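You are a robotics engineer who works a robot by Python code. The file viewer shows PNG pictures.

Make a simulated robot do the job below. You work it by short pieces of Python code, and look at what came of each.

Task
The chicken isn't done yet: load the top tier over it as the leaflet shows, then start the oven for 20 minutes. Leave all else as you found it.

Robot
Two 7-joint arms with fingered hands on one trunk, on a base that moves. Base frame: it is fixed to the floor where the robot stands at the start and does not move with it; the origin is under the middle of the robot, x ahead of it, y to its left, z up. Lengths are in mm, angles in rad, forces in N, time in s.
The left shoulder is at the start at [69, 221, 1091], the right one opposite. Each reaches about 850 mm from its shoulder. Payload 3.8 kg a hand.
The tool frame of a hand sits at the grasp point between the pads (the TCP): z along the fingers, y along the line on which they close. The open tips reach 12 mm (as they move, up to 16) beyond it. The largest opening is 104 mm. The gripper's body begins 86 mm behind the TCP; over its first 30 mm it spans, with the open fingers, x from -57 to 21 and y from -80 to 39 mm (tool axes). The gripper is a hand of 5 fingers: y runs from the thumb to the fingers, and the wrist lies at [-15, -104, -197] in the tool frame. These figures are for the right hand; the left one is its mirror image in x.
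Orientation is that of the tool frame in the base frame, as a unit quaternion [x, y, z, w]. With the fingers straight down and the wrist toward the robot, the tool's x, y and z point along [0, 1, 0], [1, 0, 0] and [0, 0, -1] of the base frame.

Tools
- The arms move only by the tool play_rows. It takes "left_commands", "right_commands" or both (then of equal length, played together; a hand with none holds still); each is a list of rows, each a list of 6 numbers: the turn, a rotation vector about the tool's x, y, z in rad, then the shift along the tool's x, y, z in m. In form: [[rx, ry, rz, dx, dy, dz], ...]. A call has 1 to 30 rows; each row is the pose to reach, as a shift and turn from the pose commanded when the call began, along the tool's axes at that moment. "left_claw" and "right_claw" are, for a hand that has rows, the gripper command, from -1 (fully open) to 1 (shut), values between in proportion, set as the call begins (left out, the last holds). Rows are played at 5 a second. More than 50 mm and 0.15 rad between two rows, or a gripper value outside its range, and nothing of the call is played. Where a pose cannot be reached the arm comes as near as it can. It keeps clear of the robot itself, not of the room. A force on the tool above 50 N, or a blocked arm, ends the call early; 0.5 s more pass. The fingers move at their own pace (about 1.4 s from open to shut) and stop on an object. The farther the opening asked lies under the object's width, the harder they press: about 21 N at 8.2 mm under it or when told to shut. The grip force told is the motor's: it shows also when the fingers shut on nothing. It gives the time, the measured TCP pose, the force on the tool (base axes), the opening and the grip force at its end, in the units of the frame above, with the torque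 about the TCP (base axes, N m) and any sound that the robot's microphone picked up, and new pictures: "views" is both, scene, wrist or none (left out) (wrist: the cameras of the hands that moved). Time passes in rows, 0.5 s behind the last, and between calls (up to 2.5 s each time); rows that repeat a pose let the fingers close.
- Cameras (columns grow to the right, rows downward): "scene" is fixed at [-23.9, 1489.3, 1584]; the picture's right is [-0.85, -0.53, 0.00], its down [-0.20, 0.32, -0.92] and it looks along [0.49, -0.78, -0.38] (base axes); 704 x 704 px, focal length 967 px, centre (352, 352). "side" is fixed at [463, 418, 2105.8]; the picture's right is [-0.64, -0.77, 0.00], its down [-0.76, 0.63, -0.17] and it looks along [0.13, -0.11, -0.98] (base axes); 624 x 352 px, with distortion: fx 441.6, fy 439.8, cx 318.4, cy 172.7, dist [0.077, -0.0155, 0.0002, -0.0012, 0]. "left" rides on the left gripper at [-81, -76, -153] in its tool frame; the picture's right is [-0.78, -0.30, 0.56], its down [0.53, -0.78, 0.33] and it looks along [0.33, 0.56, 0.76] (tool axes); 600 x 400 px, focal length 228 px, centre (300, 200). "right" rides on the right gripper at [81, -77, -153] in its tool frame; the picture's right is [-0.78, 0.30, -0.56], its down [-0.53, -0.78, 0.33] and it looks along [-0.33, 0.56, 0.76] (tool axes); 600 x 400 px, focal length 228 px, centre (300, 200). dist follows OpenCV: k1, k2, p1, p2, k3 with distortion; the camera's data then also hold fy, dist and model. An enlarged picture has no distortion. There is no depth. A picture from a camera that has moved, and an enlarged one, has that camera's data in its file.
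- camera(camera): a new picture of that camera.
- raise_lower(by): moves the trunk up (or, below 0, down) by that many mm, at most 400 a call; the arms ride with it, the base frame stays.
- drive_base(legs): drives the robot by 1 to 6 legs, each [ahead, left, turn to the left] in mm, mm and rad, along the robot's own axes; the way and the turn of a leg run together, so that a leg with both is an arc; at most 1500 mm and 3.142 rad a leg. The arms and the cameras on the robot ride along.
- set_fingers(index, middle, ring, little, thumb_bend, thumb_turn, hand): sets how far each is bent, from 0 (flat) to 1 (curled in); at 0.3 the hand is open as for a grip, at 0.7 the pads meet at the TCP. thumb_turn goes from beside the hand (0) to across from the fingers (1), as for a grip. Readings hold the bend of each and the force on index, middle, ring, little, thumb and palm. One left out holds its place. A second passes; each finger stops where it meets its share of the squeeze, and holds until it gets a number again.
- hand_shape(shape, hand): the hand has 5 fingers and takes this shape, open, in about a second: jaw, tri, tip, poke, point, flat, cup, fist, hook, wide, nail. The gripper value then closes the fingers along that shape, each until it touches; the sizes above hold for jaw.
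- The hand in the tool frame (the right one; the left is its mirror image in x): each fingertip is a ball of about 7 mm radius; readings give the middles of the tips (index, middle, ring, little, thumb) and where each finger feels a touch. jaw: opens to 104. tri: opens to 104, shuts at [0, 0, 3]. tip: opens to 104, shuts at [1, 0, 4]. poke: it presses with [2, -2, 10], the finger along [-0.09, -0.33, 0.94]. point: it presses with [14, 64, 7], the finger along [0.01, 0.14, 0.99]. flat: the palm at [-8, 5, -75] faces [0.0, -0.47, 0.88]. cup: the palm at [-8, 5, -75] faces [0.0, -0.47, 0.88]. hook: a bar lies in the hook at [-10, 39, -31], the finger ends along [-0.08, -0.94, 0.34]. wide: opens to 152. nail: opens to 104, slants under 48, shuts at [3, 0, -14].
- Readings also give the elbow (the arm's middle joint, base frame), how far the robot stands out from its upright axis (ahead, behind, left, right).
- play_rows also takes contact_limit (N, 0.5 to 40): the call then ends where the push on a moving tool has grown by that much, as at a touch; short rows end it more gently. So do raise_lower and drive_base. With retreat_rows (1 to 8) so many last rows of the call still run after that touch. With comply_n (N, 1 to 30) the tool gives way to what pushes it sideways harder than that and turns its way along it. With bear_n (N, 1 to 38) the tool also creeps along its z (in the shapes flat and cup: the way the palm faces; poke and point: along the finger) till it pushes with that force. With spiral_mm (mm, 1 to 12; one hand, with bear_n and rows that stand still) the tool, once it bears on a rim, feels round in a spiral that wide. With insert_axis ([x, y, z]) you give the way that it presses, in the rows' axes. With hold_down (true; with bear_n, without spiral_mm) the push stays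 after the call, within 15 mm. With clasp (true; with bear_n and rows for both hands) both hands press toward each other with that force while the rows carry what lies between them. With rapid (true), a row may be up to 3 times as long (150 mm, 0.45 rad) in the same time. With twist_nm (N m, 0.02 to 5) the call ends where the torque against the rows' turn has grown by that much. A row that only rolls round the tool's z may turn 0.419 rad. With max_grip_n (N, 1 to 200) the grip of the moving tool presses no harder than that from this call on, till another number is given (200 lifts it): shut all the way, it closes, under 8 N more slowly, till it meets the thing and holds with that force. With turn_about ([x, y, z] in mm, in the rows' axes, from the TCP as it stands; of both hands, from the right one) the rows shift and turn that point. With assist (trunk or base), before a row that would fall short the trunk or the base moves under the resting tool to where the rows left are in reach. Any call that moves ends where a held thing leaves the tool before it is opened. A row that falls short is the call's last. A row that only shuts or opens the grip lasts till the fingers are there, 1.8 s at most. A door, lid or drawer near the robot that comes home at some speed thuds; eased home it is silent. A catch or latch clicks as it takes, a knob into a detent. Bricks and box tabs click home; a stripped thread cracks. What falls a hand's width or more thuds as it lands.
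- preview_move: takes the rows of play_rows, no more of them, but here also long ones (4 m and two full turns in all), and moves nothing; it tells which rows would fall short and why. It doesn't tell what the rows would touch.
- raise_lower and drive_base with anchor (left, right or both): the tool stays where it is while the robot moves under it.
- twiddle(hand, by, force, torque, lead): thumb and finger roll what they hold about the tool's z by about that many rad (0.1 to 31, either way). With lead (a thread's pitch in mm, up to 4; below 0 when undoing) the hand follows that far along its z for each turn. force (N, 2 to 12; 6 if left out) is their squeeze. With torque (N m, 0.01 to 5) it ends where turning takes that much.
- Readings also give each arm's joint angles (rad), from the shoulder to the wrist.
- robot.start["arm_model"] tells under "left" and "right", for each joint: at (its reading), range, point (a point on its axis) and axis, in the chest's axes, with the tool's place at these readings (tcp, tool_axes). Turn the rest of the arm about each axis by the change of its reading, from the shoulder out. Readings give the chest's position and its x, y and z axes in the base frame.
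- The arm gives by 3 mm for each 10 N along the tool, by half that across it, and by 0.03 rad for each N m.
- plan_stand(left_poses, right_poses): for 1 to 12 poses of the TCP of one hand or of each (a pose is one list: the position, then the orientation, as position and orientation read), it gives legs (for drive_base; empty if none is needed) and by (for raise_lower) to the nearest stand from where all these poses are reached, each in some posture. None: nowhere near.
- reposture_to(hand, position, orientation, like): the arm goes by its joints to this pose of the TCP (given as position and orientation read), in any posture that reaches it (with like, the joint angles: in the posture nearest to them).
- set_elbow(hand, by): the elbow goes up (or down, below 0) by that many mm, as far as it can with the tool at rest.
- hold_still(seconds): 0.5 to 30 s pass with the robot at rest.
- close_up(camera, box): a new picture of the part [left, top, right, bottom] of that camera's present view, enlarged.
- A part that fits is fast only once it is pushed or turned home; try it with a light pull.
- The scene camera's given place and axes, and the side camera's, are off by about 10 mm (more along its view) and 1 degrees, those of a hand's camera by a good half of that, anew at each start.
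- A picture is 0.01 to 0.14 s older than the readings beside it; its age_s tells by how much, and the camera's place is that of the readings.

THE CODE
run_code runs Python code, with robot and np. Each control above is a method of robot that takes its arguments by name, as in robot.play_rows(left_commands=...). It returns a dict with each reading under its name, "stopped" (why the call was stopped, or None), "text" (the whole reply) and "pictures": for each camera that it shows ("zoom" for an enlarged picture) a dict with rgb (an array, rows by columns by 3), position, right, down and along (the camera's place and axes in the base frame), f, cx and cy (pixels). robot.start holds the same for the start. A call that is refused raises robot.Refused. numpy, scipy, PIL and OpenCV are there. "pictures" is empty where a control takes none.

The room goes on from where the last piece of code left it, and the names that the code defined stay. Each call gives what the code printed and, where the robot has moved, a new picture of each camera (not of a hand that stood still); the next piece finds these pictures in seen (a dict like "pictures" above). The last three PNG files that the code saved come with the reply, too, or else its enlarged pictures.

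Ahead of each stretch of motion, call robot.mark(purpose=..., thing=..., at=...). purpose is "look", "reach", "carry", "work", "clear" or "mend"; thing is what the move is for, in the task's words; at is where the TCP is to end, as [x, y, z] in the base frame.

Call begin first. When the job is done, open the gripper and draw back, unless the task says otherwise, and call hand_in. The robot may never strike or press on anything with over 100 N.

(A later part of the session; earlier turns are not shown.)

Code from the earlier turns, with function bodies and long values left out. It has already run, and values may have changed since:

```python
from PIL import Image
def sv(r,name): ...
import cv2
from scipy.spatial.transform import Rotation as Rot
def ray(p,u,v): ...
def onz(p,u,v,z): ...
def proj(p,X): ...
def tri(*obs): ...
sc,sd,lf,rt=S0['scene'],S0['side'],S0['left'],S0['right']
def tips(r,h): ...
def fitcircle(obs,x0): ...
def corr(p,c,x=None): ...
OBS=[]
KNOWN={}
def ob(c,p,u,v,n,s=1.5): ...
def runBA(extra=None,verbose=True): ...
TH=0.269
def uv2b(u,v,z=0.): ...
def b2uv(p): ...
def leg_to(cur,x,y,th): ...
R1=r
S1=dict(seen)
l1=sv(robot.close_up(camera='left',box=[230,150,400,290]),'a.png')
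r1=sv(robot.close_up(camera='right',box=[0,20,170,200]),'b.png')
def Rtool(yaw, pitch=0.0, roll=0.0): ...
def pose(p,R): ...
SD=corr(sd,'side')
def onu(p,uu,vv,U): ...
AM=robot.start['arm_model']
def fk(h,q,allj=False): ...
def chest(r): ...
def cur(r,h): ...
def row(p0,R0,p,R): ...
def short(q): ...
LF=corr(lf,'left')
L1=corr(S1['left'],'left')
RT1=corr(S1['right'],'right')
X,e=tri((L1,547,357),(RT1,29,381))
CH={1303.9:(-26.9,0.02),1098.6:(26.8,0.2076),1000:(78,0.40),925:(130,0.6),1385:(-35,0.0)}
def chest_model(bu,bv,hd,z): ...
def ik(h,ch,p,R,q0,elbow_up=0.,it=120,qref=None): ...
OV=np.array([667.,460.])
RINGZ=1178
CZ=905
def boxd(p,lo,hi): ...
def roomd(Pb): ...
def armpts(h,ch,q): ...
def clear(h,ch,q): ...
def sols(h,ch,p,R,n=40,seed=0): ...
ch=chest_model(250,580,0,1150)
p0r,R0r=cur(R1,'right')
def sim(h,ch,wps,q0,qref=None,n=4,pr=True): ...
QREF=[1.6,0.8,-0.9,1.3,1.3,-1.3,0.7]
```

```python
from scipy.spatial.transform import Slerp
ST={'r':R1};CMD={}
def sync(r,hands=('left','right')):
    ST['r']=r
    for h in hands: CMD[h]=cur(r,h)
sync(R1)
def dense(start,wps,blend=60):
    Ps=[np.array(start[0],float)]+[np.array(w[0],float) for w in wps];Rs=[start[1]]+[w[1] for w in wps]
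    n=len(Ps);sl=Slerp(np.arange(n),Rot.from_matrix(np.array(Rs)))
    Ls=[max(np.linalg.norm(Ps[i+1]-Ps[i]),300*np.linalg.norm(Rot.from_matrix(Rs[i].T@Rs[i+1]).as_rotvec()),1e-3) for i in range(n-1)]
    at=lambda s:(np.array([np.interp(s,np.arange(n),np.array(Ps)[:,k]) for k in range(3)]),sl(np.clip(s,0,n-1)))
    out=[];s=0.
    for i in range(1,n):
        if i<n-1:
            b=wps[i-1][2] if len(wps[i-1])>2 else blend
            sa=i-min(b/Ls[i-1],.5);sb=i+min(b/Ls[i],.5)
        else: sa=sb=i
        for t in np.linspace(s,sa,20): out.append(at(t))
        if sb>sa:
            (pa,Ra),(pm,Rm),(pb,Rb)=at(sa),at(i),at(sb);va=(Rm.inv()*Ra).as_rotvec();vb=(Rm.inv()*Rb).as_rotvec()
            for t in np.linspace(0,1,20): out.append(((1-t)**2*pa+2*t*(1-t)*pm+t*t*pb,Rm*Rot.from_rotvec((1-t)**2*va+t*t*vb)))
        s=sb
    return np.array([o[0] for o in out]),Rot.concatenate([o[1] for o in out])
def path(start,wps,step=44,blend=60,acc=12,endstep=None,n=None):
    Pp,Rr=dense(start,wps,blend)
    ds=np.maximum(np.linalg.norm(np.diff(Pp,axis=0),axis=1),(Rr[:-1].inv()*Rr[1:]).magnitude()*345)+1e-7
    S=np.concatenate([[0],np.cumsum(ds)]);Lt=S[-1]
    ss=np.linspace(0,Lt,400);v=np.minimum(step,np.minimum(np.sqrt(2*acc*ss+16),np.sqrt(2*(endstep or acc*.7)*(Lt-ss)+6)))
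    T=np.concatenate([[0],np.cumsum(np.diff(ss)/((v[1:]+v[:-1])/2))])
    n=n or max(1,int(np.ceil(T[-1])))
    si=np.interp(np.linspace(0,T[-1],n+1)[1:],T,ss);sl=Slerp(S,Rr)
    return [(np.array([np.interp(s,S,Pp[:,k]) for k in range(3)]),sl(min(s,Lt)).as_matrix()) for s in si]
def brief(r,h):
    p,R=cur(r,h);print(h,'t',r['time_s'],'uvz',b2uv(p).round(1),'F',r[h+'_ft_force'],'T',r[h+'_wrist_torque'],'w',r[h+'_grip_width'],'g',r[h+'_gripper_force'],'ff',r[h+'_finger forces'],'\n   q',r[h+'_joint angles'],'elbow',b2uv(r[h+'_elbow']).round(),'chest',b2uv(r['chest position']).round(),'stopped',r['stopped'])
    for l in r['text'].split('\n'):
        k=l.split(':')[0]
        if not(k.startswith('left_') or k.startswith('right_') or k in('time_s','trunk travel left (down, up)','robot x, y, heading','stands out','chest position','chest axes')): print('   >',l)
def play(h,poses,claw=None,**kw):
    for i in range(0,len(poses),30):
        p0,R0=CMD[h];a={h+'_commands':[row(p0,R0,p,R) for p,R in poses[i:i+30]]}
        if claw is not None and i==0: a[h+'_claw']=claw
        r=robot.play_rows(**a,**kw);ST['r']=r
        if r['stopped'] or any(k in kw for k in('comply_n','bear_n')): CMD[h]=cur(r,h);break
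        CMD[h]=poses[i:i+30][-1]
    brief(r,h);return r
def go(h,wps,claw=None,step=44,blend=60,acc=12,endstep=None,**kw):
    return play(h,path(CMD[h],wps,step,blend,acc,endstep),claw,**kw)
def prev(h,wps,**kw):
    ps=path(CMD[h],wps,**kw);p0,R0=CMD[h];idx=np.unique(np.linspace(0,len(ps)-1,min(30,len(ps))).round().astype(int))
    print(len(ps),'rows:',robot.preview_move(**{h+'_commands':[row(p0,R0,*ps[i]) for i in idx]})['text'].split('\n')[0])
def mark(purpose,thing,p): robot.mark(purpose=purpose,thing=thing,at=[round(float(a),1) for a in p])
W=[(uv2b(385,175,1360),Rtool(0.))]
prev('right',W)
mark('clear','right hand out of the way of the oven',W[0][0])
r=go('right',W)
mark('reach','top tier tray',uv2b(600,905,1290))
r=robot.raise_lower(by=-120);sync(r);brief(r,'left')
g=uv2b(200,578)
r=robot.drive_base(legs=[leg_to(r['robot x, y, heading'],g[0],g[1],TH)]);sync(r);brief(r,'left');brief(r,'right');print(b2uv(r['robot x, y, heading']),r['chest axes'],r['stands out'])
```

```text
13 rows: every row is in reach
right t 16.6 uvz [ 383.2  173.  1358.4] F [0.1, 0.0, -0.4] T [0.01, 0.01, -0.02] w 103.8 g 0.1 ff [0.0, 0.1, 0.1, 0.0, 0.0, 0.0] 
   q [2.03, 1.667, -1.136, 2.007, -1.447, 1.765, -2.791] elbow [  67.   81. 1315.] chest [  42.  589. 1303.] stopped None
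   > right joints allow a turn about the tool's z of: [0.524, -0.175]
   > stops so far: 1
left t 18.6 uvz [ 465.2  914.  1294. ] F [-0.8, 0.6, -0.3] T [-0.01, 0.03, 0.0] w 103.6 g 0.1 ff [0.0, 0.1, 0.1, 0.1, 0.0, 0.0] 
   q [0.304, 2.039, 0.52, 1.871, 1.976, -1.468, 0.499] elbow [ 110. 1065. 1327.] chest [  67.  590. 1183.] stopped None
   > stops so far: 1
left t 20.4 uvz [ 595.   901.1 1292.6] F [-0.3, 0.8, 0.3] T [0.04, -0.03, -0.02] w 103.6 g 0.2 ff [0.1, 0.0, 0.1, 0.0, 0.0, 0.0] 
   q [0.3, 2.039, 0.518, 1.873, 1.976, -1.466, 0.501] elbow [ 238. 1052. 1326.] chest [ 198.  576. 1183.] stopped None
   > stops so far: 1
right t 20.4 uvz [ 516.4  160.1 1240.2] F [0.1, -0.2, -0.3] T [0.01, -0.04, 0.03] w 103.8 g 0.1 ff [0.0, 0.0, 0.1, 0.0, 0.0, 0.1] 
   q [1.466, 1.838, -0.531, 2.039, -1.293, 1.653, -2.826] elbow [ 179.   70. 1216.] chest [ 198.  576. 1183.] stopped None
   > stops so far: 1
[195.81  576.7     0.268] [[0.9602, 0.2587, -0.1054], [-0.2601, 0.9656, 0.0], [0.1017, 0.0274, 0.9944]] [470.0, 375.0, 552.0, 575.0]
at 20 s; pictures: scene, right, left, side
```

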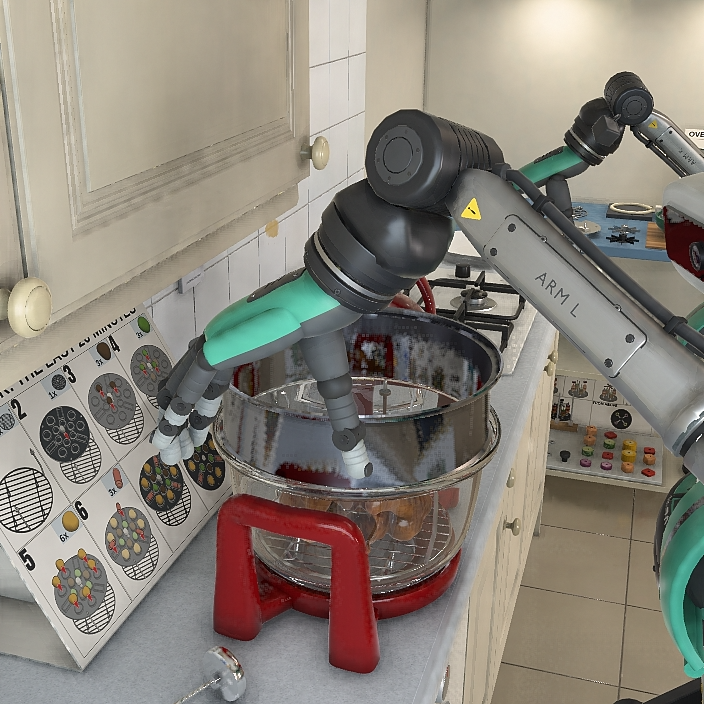

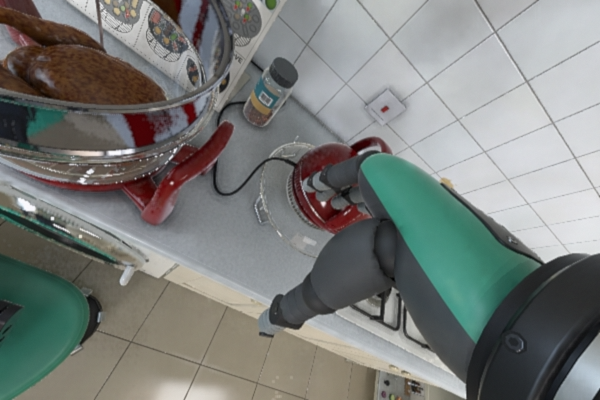

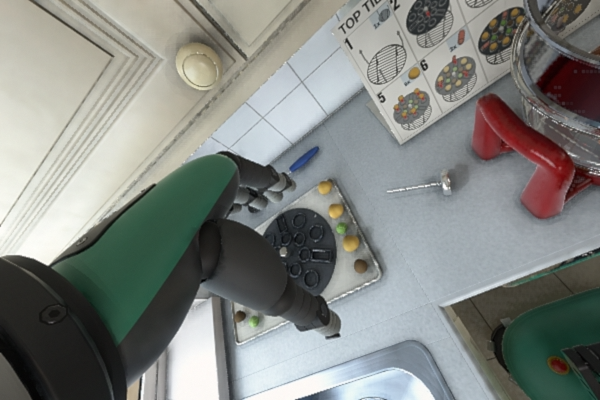

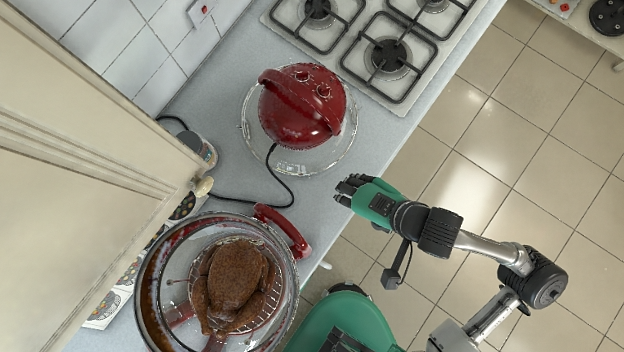

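```python
R2=r;S2=dict(seen);CH[1183.]=(2.,0.1056)
l3=sv(robot.close_up(camera='left',box=[220,170,400,350]),'a.png')
r3=sv(robot.close_up(camera='right',box=[190,50,410,270]),'b.png')
t4=sv(robot.close_up(camera='scene',box=[130,330,400,500]),'c.png')
ch=chest(r)
tp,tR=uv2b(735,1115,1090),Rtool(.45)
qt,e,a=ik('left',ch,tp,tR,[1.3,1.2,-.8,1.4,1.2,-1.3,.4],qref=[1.3,1.1,-.8,1.4,1.2,-1.3,.4]);print(qt,e,a)
q0=np.array(r['left_joint angles'])
for t in np.linspace(0,1,9):
    q=q0+(qt-q0)*t;pp,RR=fk('left',q);print(b2uv(ch[1]@pp+ch[0]).round(),clear('left',ch,q))
```

```text
[ 1.292  1.344 -0.792  1.471  1.127 -1.391  0.488] 2.984279490192421e-13 1.3006490496699247e-16
[ 595.  900. 1292.] ({'counter': 227, 'cab': 120, 'knobs': 93, 'ring': 294}, array([ 238., 1051., 1326.]))
[ 608.  959. 1285.] ({'counter': 227, 'cab': 111, 'knobs': 110, 'ring': 321}, array([ 230., 1064., 1300.]))
[ 619. 1012. 1267.] ({'counter': 227, 'cab': 103, 'knobs': 150, 'ring': 321}, array([ 228., 1074., 1273.]))
[ 631. 1055. 1240.] ({'counter': 227, 'cab': 99, 'knobs': 169, 'ring': 321}, array([ 233., 1082., 1247.]))
[ 646. 1087. 1207.] ({'counter': 227, 'cab': 101, 'knobs': 161, 'ring': 321}, array([ 243., 1087., 1222.]))
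[ 664. 1107. 1173.] ({'counter': 223, 'cab': 111, 'knobs': 154, 'ring': 321}, array([ 259., 1089., 1201.]))
[ 685. 1117. 1139.] ({'counter': 220, 'cab': 107, 'knobs': 146, 'ring': 321}, array([ 279., 1087., 1184.]))
[ 709. 1119. 1111.] ({'counter': 194, 'cab': 93, 'knobs': 139, 'ring': 321}, array([ 303., 1083., 1172.]))
[ 735. 1115. 1090.] ({'counter': 174, 'cab': 77, 'knobs': 132, 'ring': 321}, array([ 328., 1076., 1166.]))
at 20 s; pictures: a.png, b.png, c.png
```

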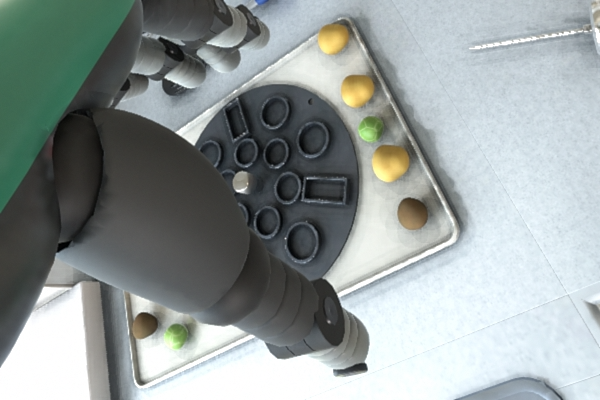

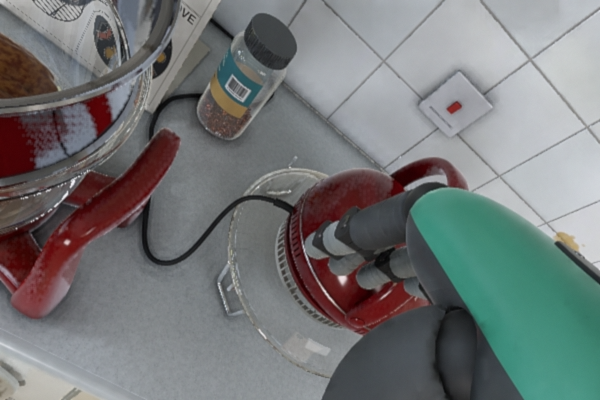

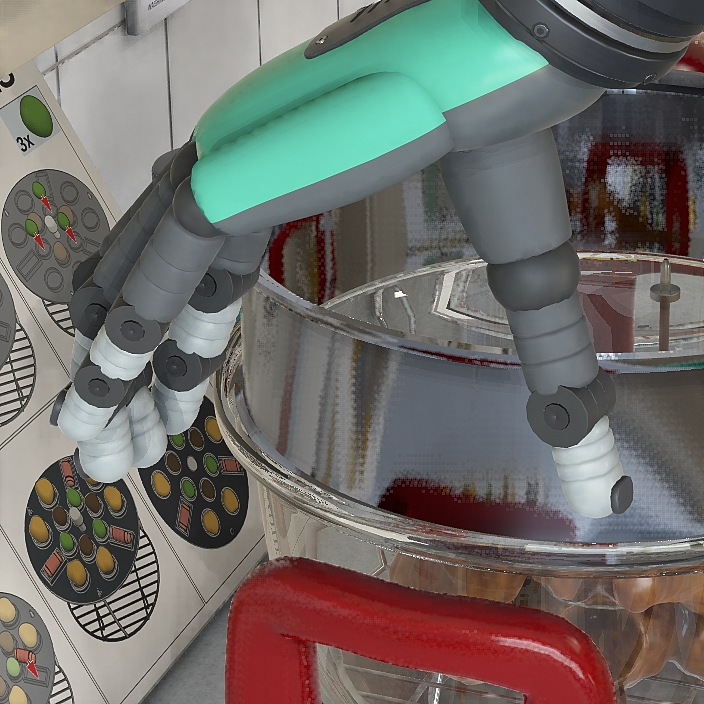

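```python
mark('reach','top tier tray',tp)
r=robot.reposture_to(hand='left',position=[float(a) for a in tp],orientation=[float(a) for a in Rot.from_matrix(tR).as_quat()],like=[float(a) for a in qt]);sync(r,['left']);brief(r,'left')
r=robot.hand_shape(shape='tri',hand='left');ST['r']=r;print(r['left_bend'],r['left_fingertips'])
l4=sv(robot.close_up(camera='left',box=[220,100,520,400]),'a.png')
```

```text
left t 23.0 uvz [ 735.2 1117.  1088.5] F [0.0, 1.0, 0.3] T [-0.03, -0.01, 0.0] w 103.6 g 0.0 ff [0.0, 0.2, 0.1, 0.0, 0.0, 0.1] 
   q [1.274, 1.347, -0.775, 1.48, 1.126, -1.393, 0.492] elbow [ 328. 1080. 1167.] chest [ 200.  577. 1184.] stopped None
   > stops so far: 1
[0.31, 0.3, 0.92, 0.92, 0.3, 0.97] [[-7.5, 57.8, 2.9], [9.0, 59.4, 4.3], [25.9, -7.9, -49.8], [36.1, -9.5, -54.8], [-0.1, -59.2, 1.8]]
at 24 s; pictures: scene, left, side, a.png
```

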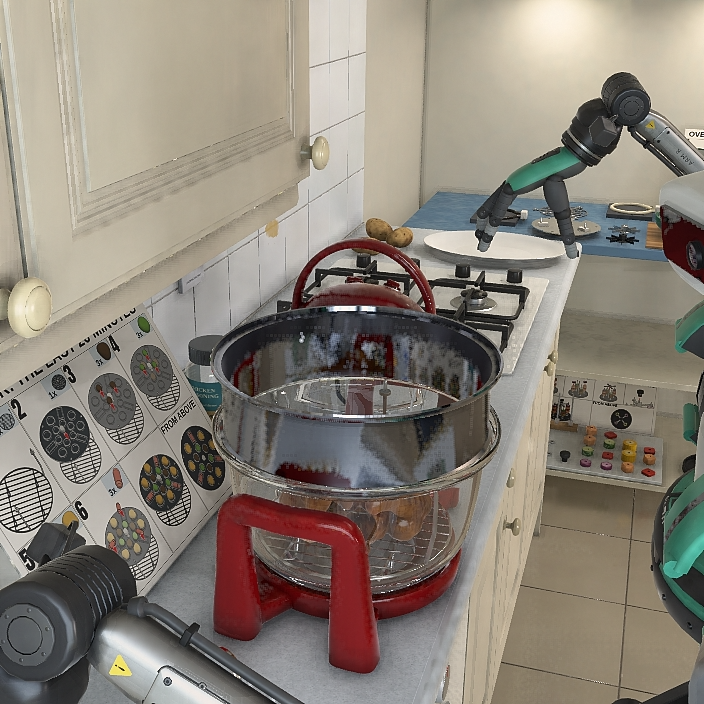

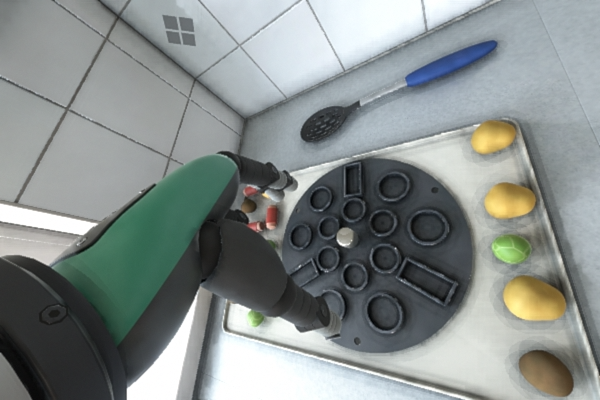

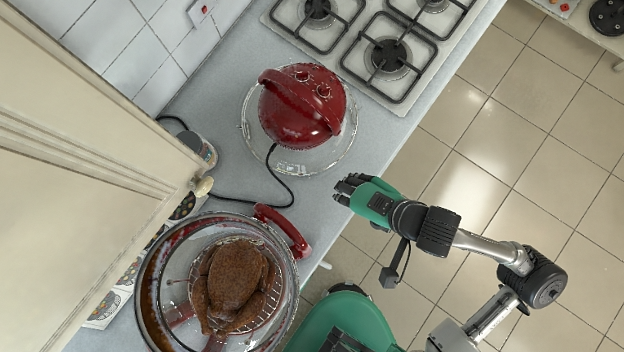

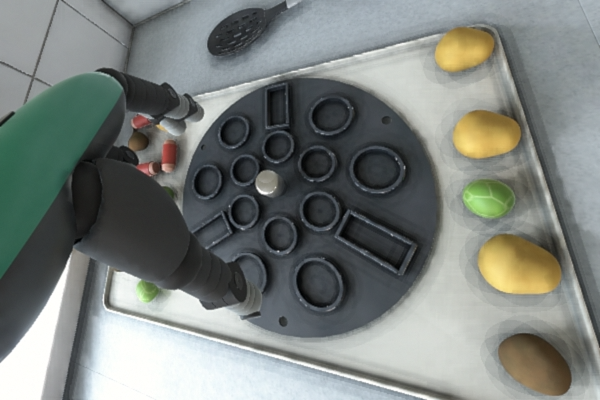

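```python
R3=r;S3=dict(seen)
def zoom(cam,box,name=None,up=1):
    q=robot.close_up(camera=cam,box=[float(b) for b in box])['pictures'];p=q[list(q)[0]]
    if up!=1:
        p=dict(p);p['rgb']=cv2.resize(p['rgb'],None,fx=up,fy=up,interpolation=cv2.INTER_CUBIC);p['f']*=up;p['cx']*=up;p['cy']*=up
    if name: Image.fromarray(p['rgb']).save(name)
    return p
l5=zoom('left',[270,150,480,360],'a.png',2)
l6=zoom('left',[215,170,335,250],'b.png',1.5)
l7=zoom('left',[295,203,395,270],'c.png',1.5)
print({a:(b if a!='rgb' else b.shape) for a,b in l5.items()})
```

```text
{'position': array([ 407.7, 1159.1, 1242.6]), 'right': array([ 0.288, -0.779, -0.556]), 'down': array([-0.937, -0.109, -0.332]), 'along': array([ 0.198,  0.617, -0.762]), 'f': 868.0, 'cx': 314.2, 'cy': 190.4, 'age_s': 0.034, 'rgb': (800, 1200, 3)}
at 24 s; pictures: a.png, b.png, c.png
```

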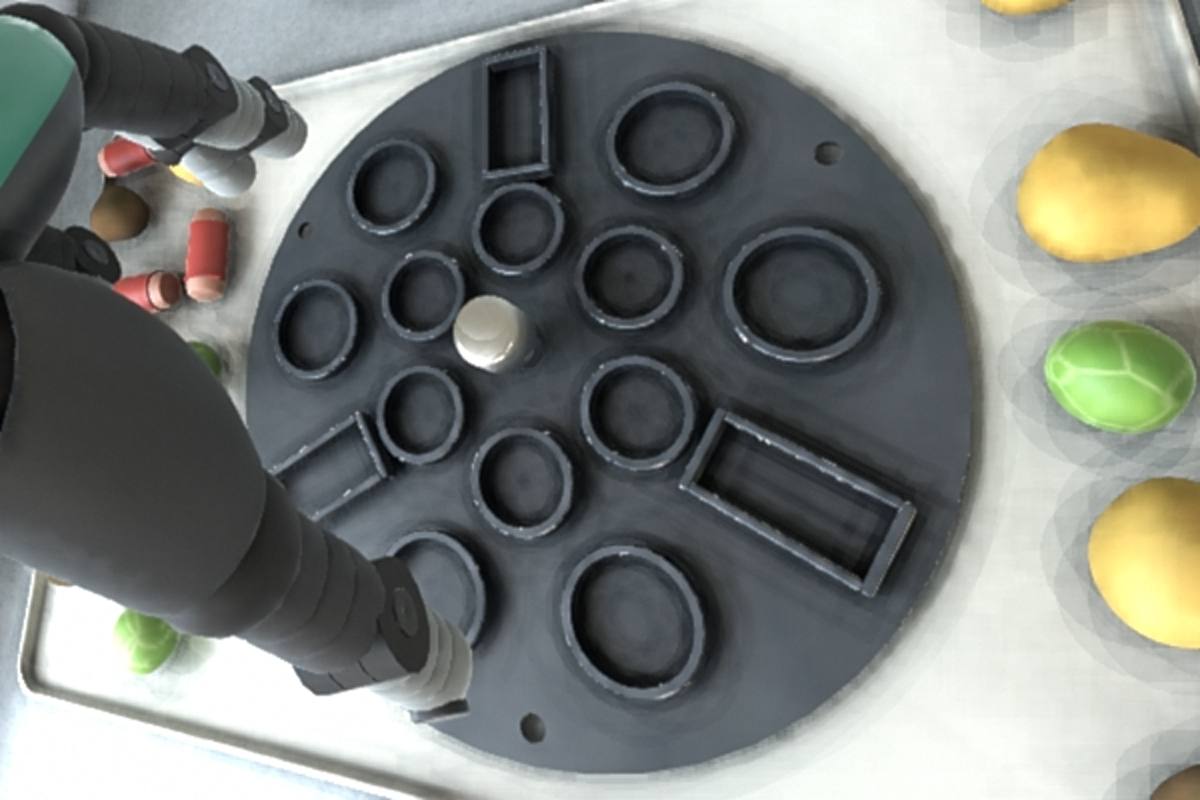

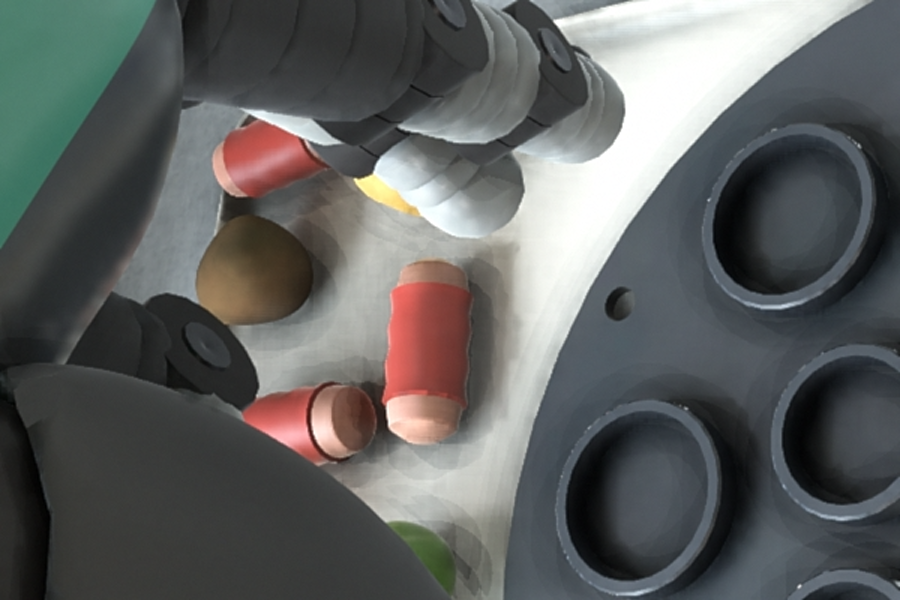

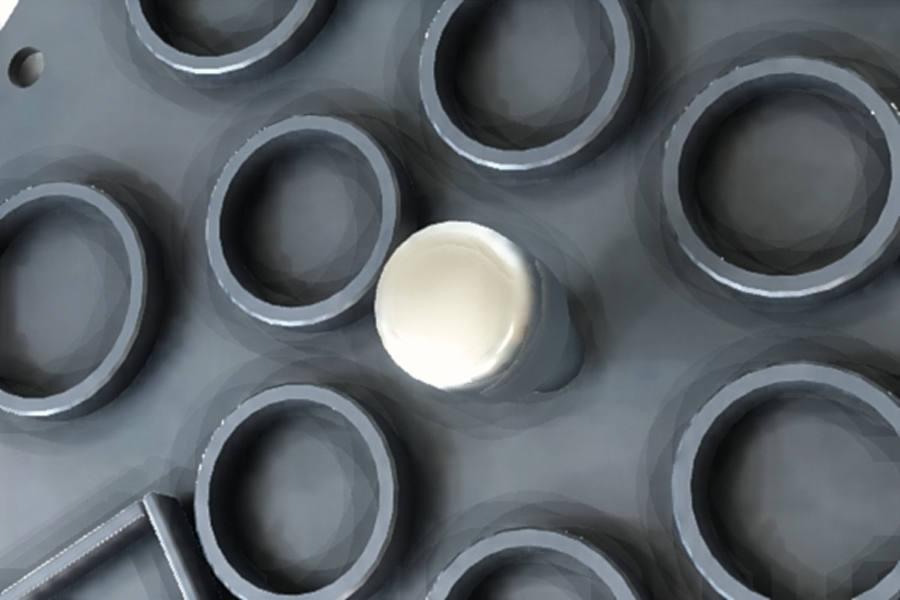

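```python
for n,uv in dict(hole1=(828,153),hole2=(532,728),hole3=(305,231),ia=(518,229),ib=(629,276),ic=(637,412),id=(521,483),ie=(420,414),i_f=(423,295),o1=(671,138),o2=(801,293),o3=(633,621),o5=(315,328),o6=(392,186)).items(): ob('left',l5,*uv,n,1.5)
for n,uv in dict(hole2=(303,306),hole3=(188,215),ia=(253,180),ib=(285,178),ic=(298,211),id=(277,246),ie=(244,245),i_f=(234,213),o1=(283,138),o2=(324,162),o3=(315,261),o5=(204,241),o6=(212,187),tknob=(250,205)).items(): ob('left',l1,*uv,n,1.2)
for n,uv in dict(hole1=(310,102),ia=(245,153),ib=(275,153),ic=(287,188),id=(267,221),o1=(275,112),o2=(313,139),o3=(301,243),tknob=(241,181),p1=(333,39),p2=(357,91),s1=(371,129),p3=(390,163),c1=(412,213),thtip=(470,48)).items(): ob('left',l3,*uv,n,1.2)
ob('left',l7,452,304,'tknob',3)
for n,uv in dict(p1=(464,48),p2=(487,134),s1=(488,198),p3=(518,264),c1=(535,364)).items(): ob('left',l4,*uv,n,2)
for n,uv in dict(o1=(74,142),o2=(61,192)).items(): ob('right',r1,*uv,n,1.5)
ob('left',S2['left'],401,144,'leafc',1);ob('left',S2['left'],198,66,'knob2',2)
TL=tips(R2,'left');KNOWN['lth2']=(TL[4],2);ob('scene',t4,592,492,'lth2',4)
OBS[:]=[o for o in OBS if o[4]!='cap']
P=runBA()
for n in P: print(n,b2uv(P[n]).round(1))
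```

```text
scene [  0.01    0.     -0.004  -1.97  -11.584   9.413]
side [ 0.002  0.005 -0.009  8.292  0.95  -7.252]
left [ 0.006 -0.001 -0.005  0.725  0.051  2.487]
right [-0.002  0.009 -0.001  2.148 -0.172  0.617]
  res left id [-1.275  2.589]
  res left tknob [-1.265  1.998]
burn [ 698.5 -290.4  941.8]
c1 [652.7 962.3 931. ]
hobc [ 563.3 -167.8  928.8]
hole1 [ 836.9 1023.7  914.9]
hole2 [ 644.9 1132.5  918.3]
hole3 [ 833.5 1241.8  920.4]
i_f [ 796.8 1177.2  920.2]
ia [ 820.  1133.7  923.4]
ib [ 796.3 1091.3  923.6]
ic [ 747.4 1091.1  924.2]
id [ 722.5 1132.8  924.7]
ie [ 746.7 1174.3  925.6]
knob [ 765.   296.4 1375.6]
knob2 [ 768.8  898.7 1374.8]
leafc [880.5 736.8 908.9]
lli0 [ 537.4  234.8 1230.5]
lri0 [ 534.1  220.  1210.9]
lth0 [ 411.2  224.1 1208.3]
lth1 [ 406.8  915.3 1408.5]
lth2 [ 535.1  901.9 1289.6]
o1 [ 848.7 1073.2  922.8]
o2 [ 785.7 1036.8  922.9]
o3 [ 681.6 1096.   924.4]
o5 [ 785.  1229.6  923. ]
o6 [ 849.1 1194.6  920.9]
p1 [884.7 956.4 935.7]
p2 [803.3 957.2 936. ]
p3 [709.1 959.4 934.2]
postA [ 666.8  331.6 1081.1]
rin0 [ 508.3 -219.  1299.6]
rth0 [ 392.8 -193.5 1299.9]
s1 [756.4 964.4 927.3]
thtip [773.6 827.9 935.8]
tknob [ 771.5 1133.5  954.5]
at 24 s; pictures: none, as the robot has not moved
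```

```python
L7=corr(l7,'left')
for z in (954.5,945,936,927,917): print(z,proj(L7,uv2b(771.7,1133.3,z)))
print(b2uv(onz(L7,377,305,954)),b2uv(onz(L7,530,305,954)),b2uv(onz(L7,455,222,954)),b2uv(onz(L7,450,388,954)))
GR=Rtool(.35);gp=uv2b(771.7,1133.3,947)
W=[(gp+[0,0,45],GR),(gp,GR)]
prev('left',W)
mark('reach','top tier tray',gp)
r=go('left',W,claw=0.0,step=30,blend=30)
print(r['left_fingertips'])
g1=zoom('left',[240,190,390,290],'a.png',1.5)
```

```text
954.5 [454.509 301.944]
945 [479.26  315.246]
936 [501.689 327.301]
927 [523.19  338.856]
917 [546.057 351.146]
[ 772.064 1146.36   954.   ] [ 770.69  1121.554  954.   ] [ 784.274 1133.481  954.   ] [ 758.828 1134.188  954.   ]
8 rows: every row is in reach
left t 25.9 uvz [ 772.3 1131.1  947.4] F [0.2, -0.1, 0.1] T [0.0, 0.01, 0.0] w 51.9 g 0.0 ff [0.0, 0.0, 0.0, 0.0, 0.1, 0.0] 
   q [1.042, 1.257, -0.833, 1.288, 1.145, -1.028, 0.361] elbow [ 344. 1069. 1130.] chest [ 200.  577. 1184.] stopped None
   > left joints allow a turn about the tool's z of: [1.047, -1.745]
   > stops so far: 1
[[-7.8, 33.1, 4.1], [7.9, 33.5, 4.4], [25.6, -7.4, -53.9], [35.8, -7.3, -62.8], [-0.2, -34.3, 2.8]]
at 26 s; pictures: scene, left, side, a.png
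```

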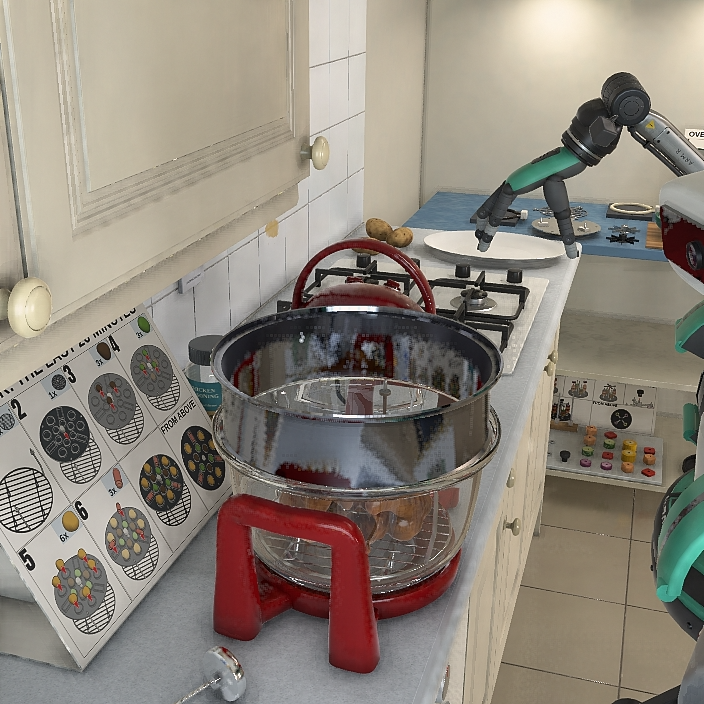

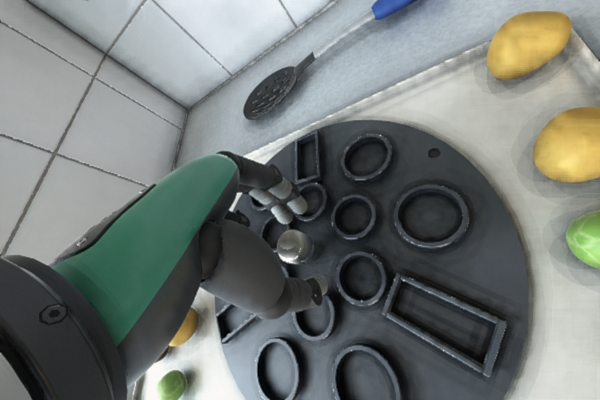

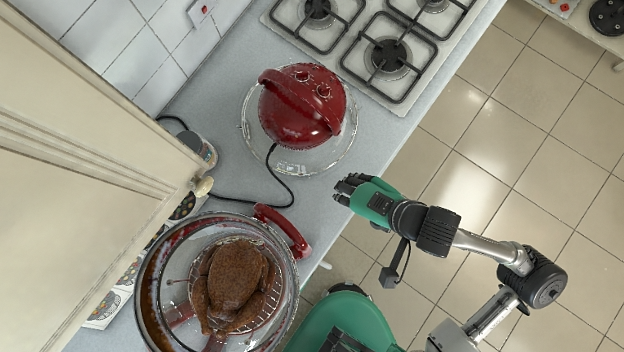

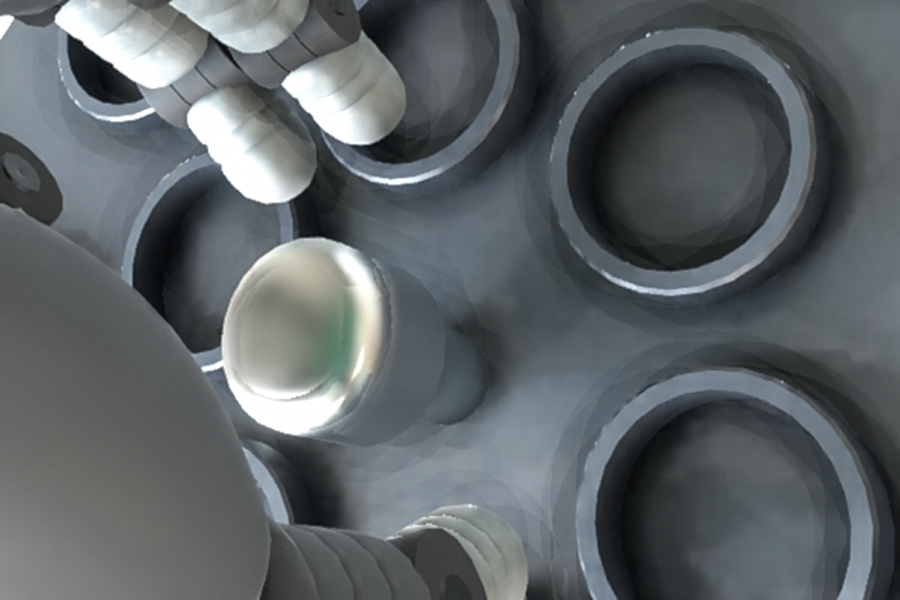

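```python
R4=r;S4=dict(seen)
g2=zoom('left',[210,110,540,400],'a.png',2)
TL=tips(R4,'left');KNOWN['lin4']=(TL[0],.7);KNOWN['lmi4']=(TL[1],.7)
print(proj(corr(g1,'left'),TL))
for n in ('hole1','ia','ib','ic','id','o1','o2','o3','tknob'): print(n,proj(corr(g2,'left'),P[n]),proj(corr(g1,'left'),P[n]))
```

```text
[[ 343.947  112.16 ]
 [ 264.284  164.39 ]
 [ -97.023  405.427]
 [-230.948  435.408]
 [ 446.514  583.984]]
hole1 [761.877 118.964] [1161.898 -221.098]
ia [420.565 251.923] [419.521  68.098]
ib [541.302 290.611] [682.132 152.247]
ic [560.255 459.607] [723.357 519.826]
id [429.536 559.964] [439.034 738.109]
o1 [578.119 128.562] [ 762.213 -200.221]
o2 [750.552 287.553] [1137.267  145.595]
o3 [573.191 759.71 ] [ 751.493 1172.57 ]
tknob [368.134 371.294] [305.48  327.737]
at 26 s; pictures: a.png
```

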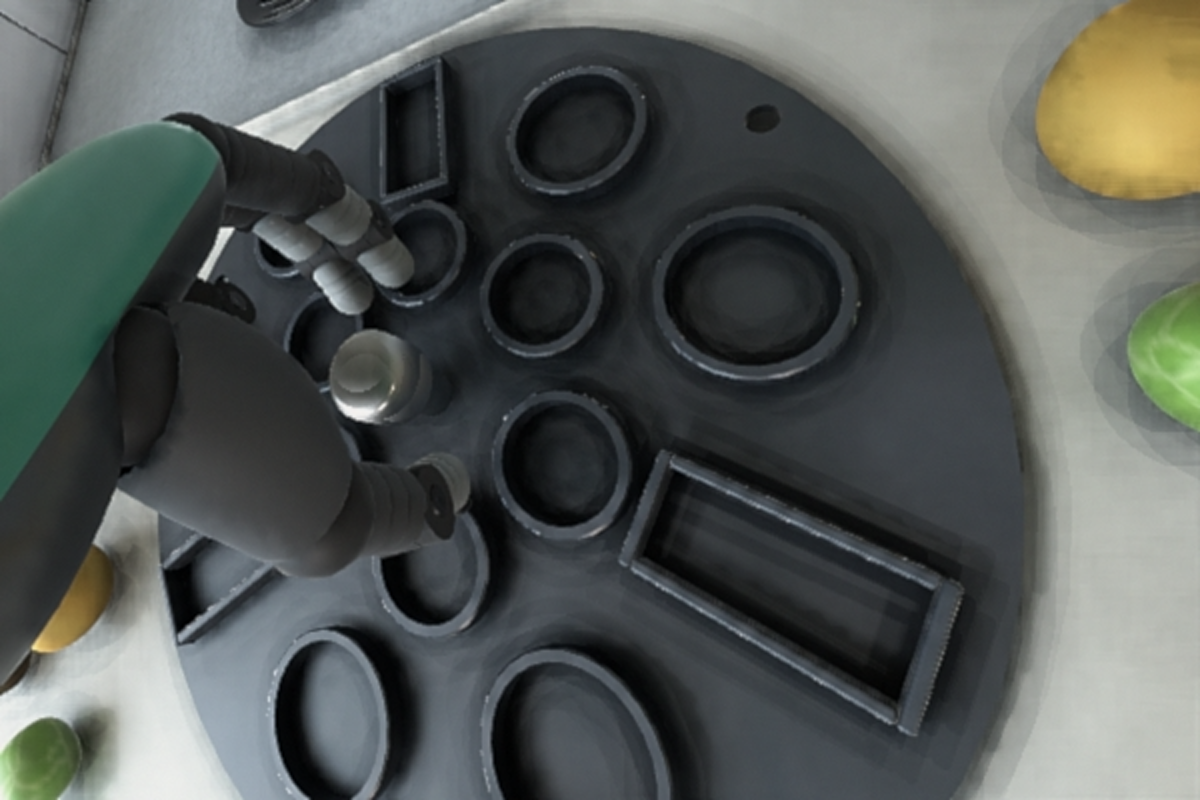

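```python
for n,uv in dict(hole1=(762,118),o1=(577,130),o2=(755,292),id=(431,565)).items(): ob('left',g2,*uv,n,1.5)
ob('left',g1,683,162,'ib',3);ob('left',g2,562,465,'ic',1.5);ob('left',g1,296,333,'tknob',5)
ob('left',g1,363,103,'lin4',4);ob('left',g1,274,162,'lmi4',4)
P=runBA()
for n in ('hole1','hole2','hole3','ia','ib','ic','id','ie','i_f','o1','o2','o3','tknob','lin4','lmi4','c1','s1','p1','p2','p3','postA'): print(n,b2uv(P[n]).round(1))
p,R=cur(R4,'left');cen=np.mean([P[n] for n in('ia','ib','ic','id','ie','i_f')],0)
for n in ('tknob','lin4','lmi4'): print(n,R.T@(P[n]-p))
print(R.T@(cen-p),Rot.from_matrix(CMD['left'][1].T@R).as_rotvec(),R.T@(CMD['left'][0]-p))
```

```text
scene [  0.009   0.001  -0.006  -2.236 -11.64    9.023]
side [ 0.     0.005 -0.009  8.011 -0.427 -7.463]
left [ 0.003  0.    -0.003 -1.561  0.425  4.056]
right [-0.002  0.005 -0.001  2.352 -0.604 -0.027]
  res left id [-0.869  3.045]
  res left tknob [-1.721  2.027]
hole1 [ 835.1 1026.3  916.8]
hole2 [ 643.8 1135.3  918.7]
hole3 [ 832.6 1244.6  919.6]
ia [ 818.6 1136.   923.8]
ib [ 794.7 1093.9  923.6]
ic [ 745.7 1093.2  925.5]
id [ 721.1 1135.1  925.3]
ie [ 745.7 1177.   925.4]
i_f [ 795.8 1180.   919.6]
o1 [ 846.7 1075.7  924.1]
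o2 [ 783.6 1039.   924.5]
o3 [ 680.5 1098.6  925.1]
tknob [ 769.7 1134.8  957.8]
lin4 [ 806.3 1134.7  943. ]
lmi4 [ 800.8 1150.3  943. ]
c1 [651.6 965.2 931.7]
s1 [755.1 967.2 927.8]
p1 [883.1 959.1 935.8]
p2 [802.  960.  936.3]
p3 [707.9 962.2 934.8]
postA [ 666.6  332.2 1080.8]
tknob [  4.321  -1.269 -10.437]
lin4 [-8.276 33.2    4.244]
lmi4 [ 8.257 33.378  4.285]
[ 5.136 -0.163 23.532] [ 0.004 -0.     0.001] [2.243 0.188 0.399]
at 26 s; pictures: none, as the robot has not moved
```

```python
p,R=CMD['left'];pt=p+R@np.array([4.,0,0.5])
mark('reach','top tier tray',pt)
r=play('left',[(pt,R)]*6,claw=1.0)
print(r['left_fingertips'])
g3=zoom('left',[210,110,540,400],'a.png',2)
```

```text
left t 27.6 uvz [ 770.7 1133.9  947.8] F [0.3, -1.0, 0.3] T [-0.03, 0.01, 0.01] w 17.3 g 15.1 ff [3.9, 3.0, 0.0, 0.1, 7.1, 0.0] 
   q [1.037, 1.264, -0.831, 1.286, 1.154, -1.023, 0.354] elbow [ 342. 1067. 1131.] chest [ 200.  577. 1184.] stopped None
   > left joints allow a turn about the tool's z of: [1.047, -1.745]
   > stops so far: 1
[[-9.4, 13.5, 4.6], [8.2, 15.5, 3.2], [25.2, -6.8, -56.4], [35.8, -8.5, -61.4], [0.2, -17.7, 3.2]]
at 28 s; pictures: scene, left, side, a.png
```

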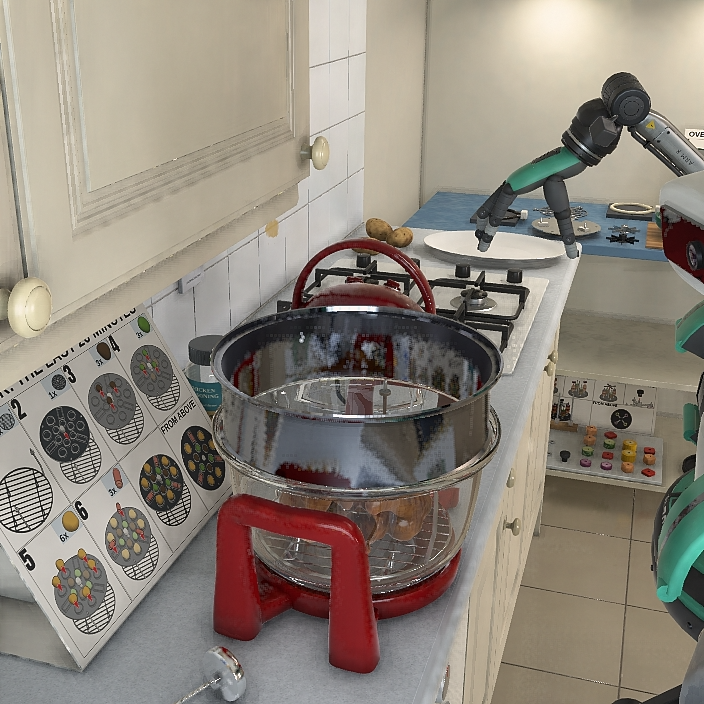

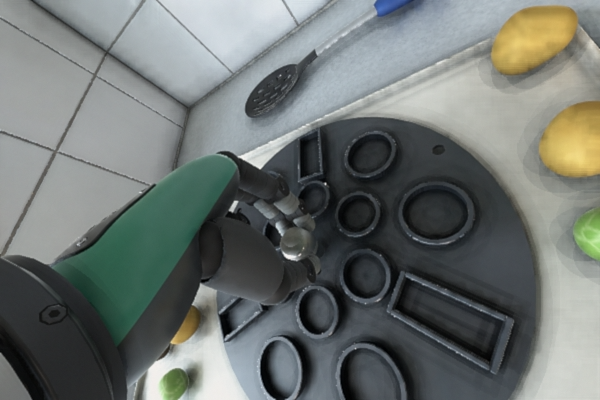

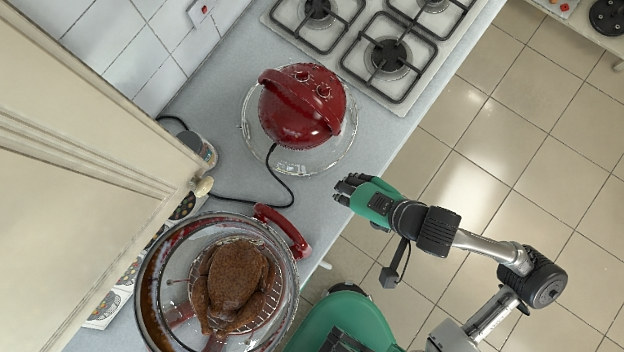

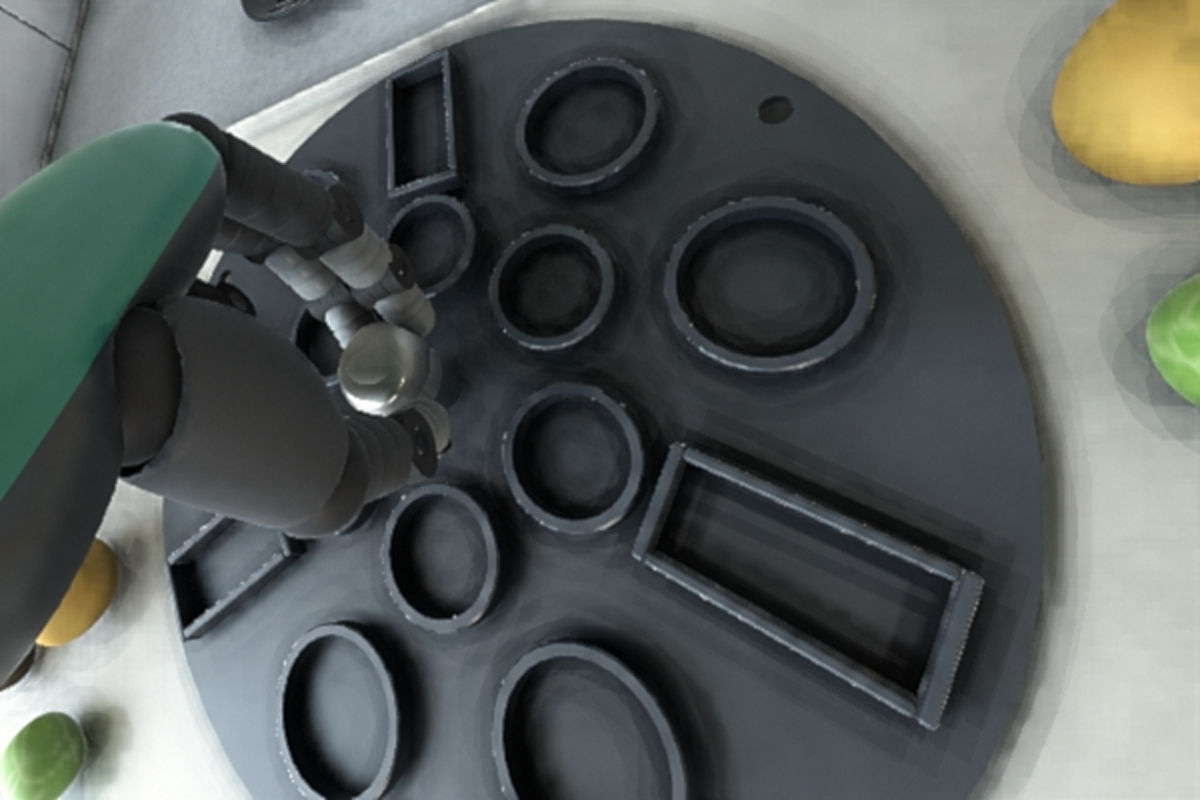

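```python
pA=zoom('side',[238,215,342,274],'a.png',1.5)
pB=zoom('side',[135,250,239,309],'b.png',1.5)
pC=zoom('side',[215,293,319,352],'c.png',1.5)
pS=zoom('scene',[330,335,447,452])
```

```text
at 28 s; pictures: a.png, b.png, c.png
```

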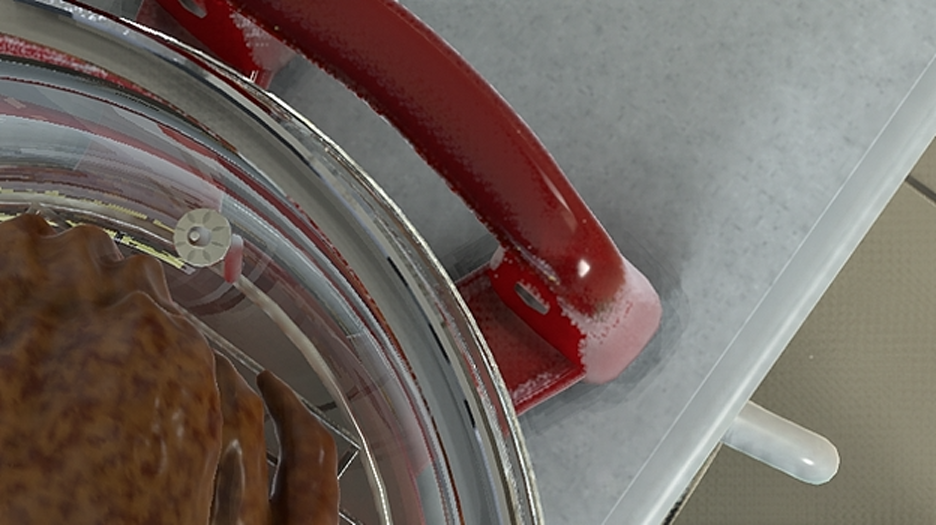

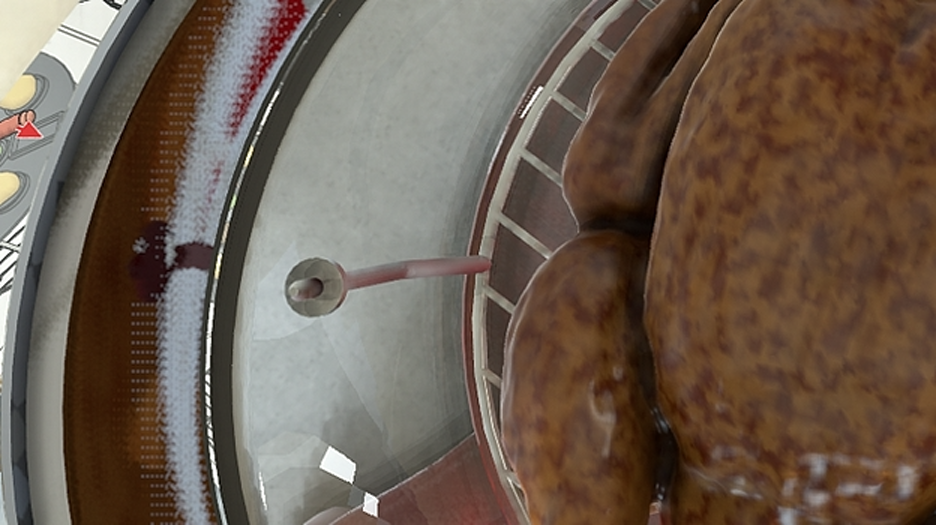

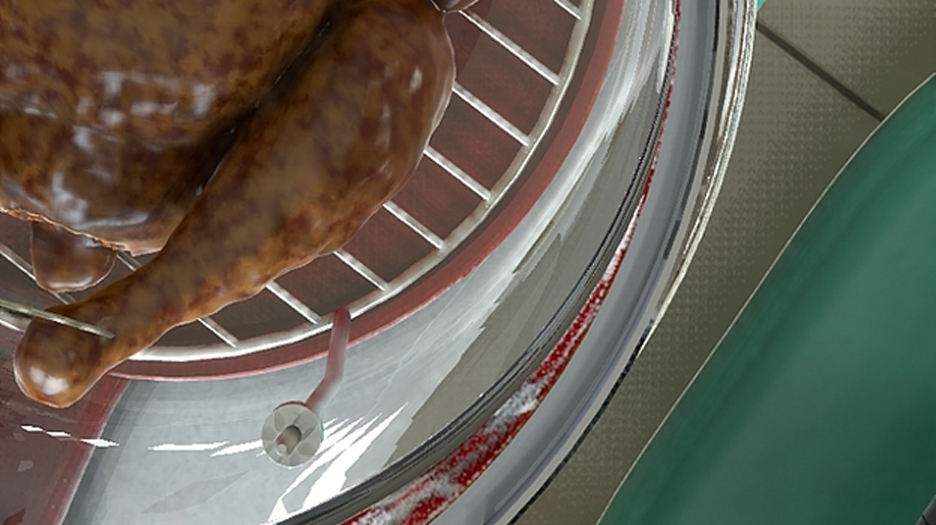

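```python
p,R=CMD['left'];pt=p+[0,0,60]
mark('carry','top tier tray',pt)
r=go('left',[(pt,R)],step=14,acc=4)
print(r['left_fingertips'])
g4=zoom('left',[210,110,540,400],'a.png',2)
Image.fromarray(pS['rgb']).save('b.png')
```

```text
left t 29.4 uvz [ 769.6 1135.5 1008.2] F [-0.5, 0.4, -4.2] T [0.0, -0.03, 0.04] w 14.4 g 20.9 ff [9.4, 11.1, 0.0, 0.1, 17.7, 0.0] 
   q [1.178, 1.267, -0.833, 1.288, 1.162, -1.161, 0.321] elbow [ 347. 1069. 1147.] chest [ 200.  577. 1184.] stopped None
   > left joints allow a turn about the tool's z of: [1.047, -1.745]
   > stops so far: 1
[[-9.0, 12.8, 4.7], [9.4, 15.2, 3.9], [25.5, -4.9, -65.2], [37.0, -5.5, -71.0], [0.1, -17.7, 2.8]]
at 29 s; pictures: scene, left, side, a.png, b.png
```

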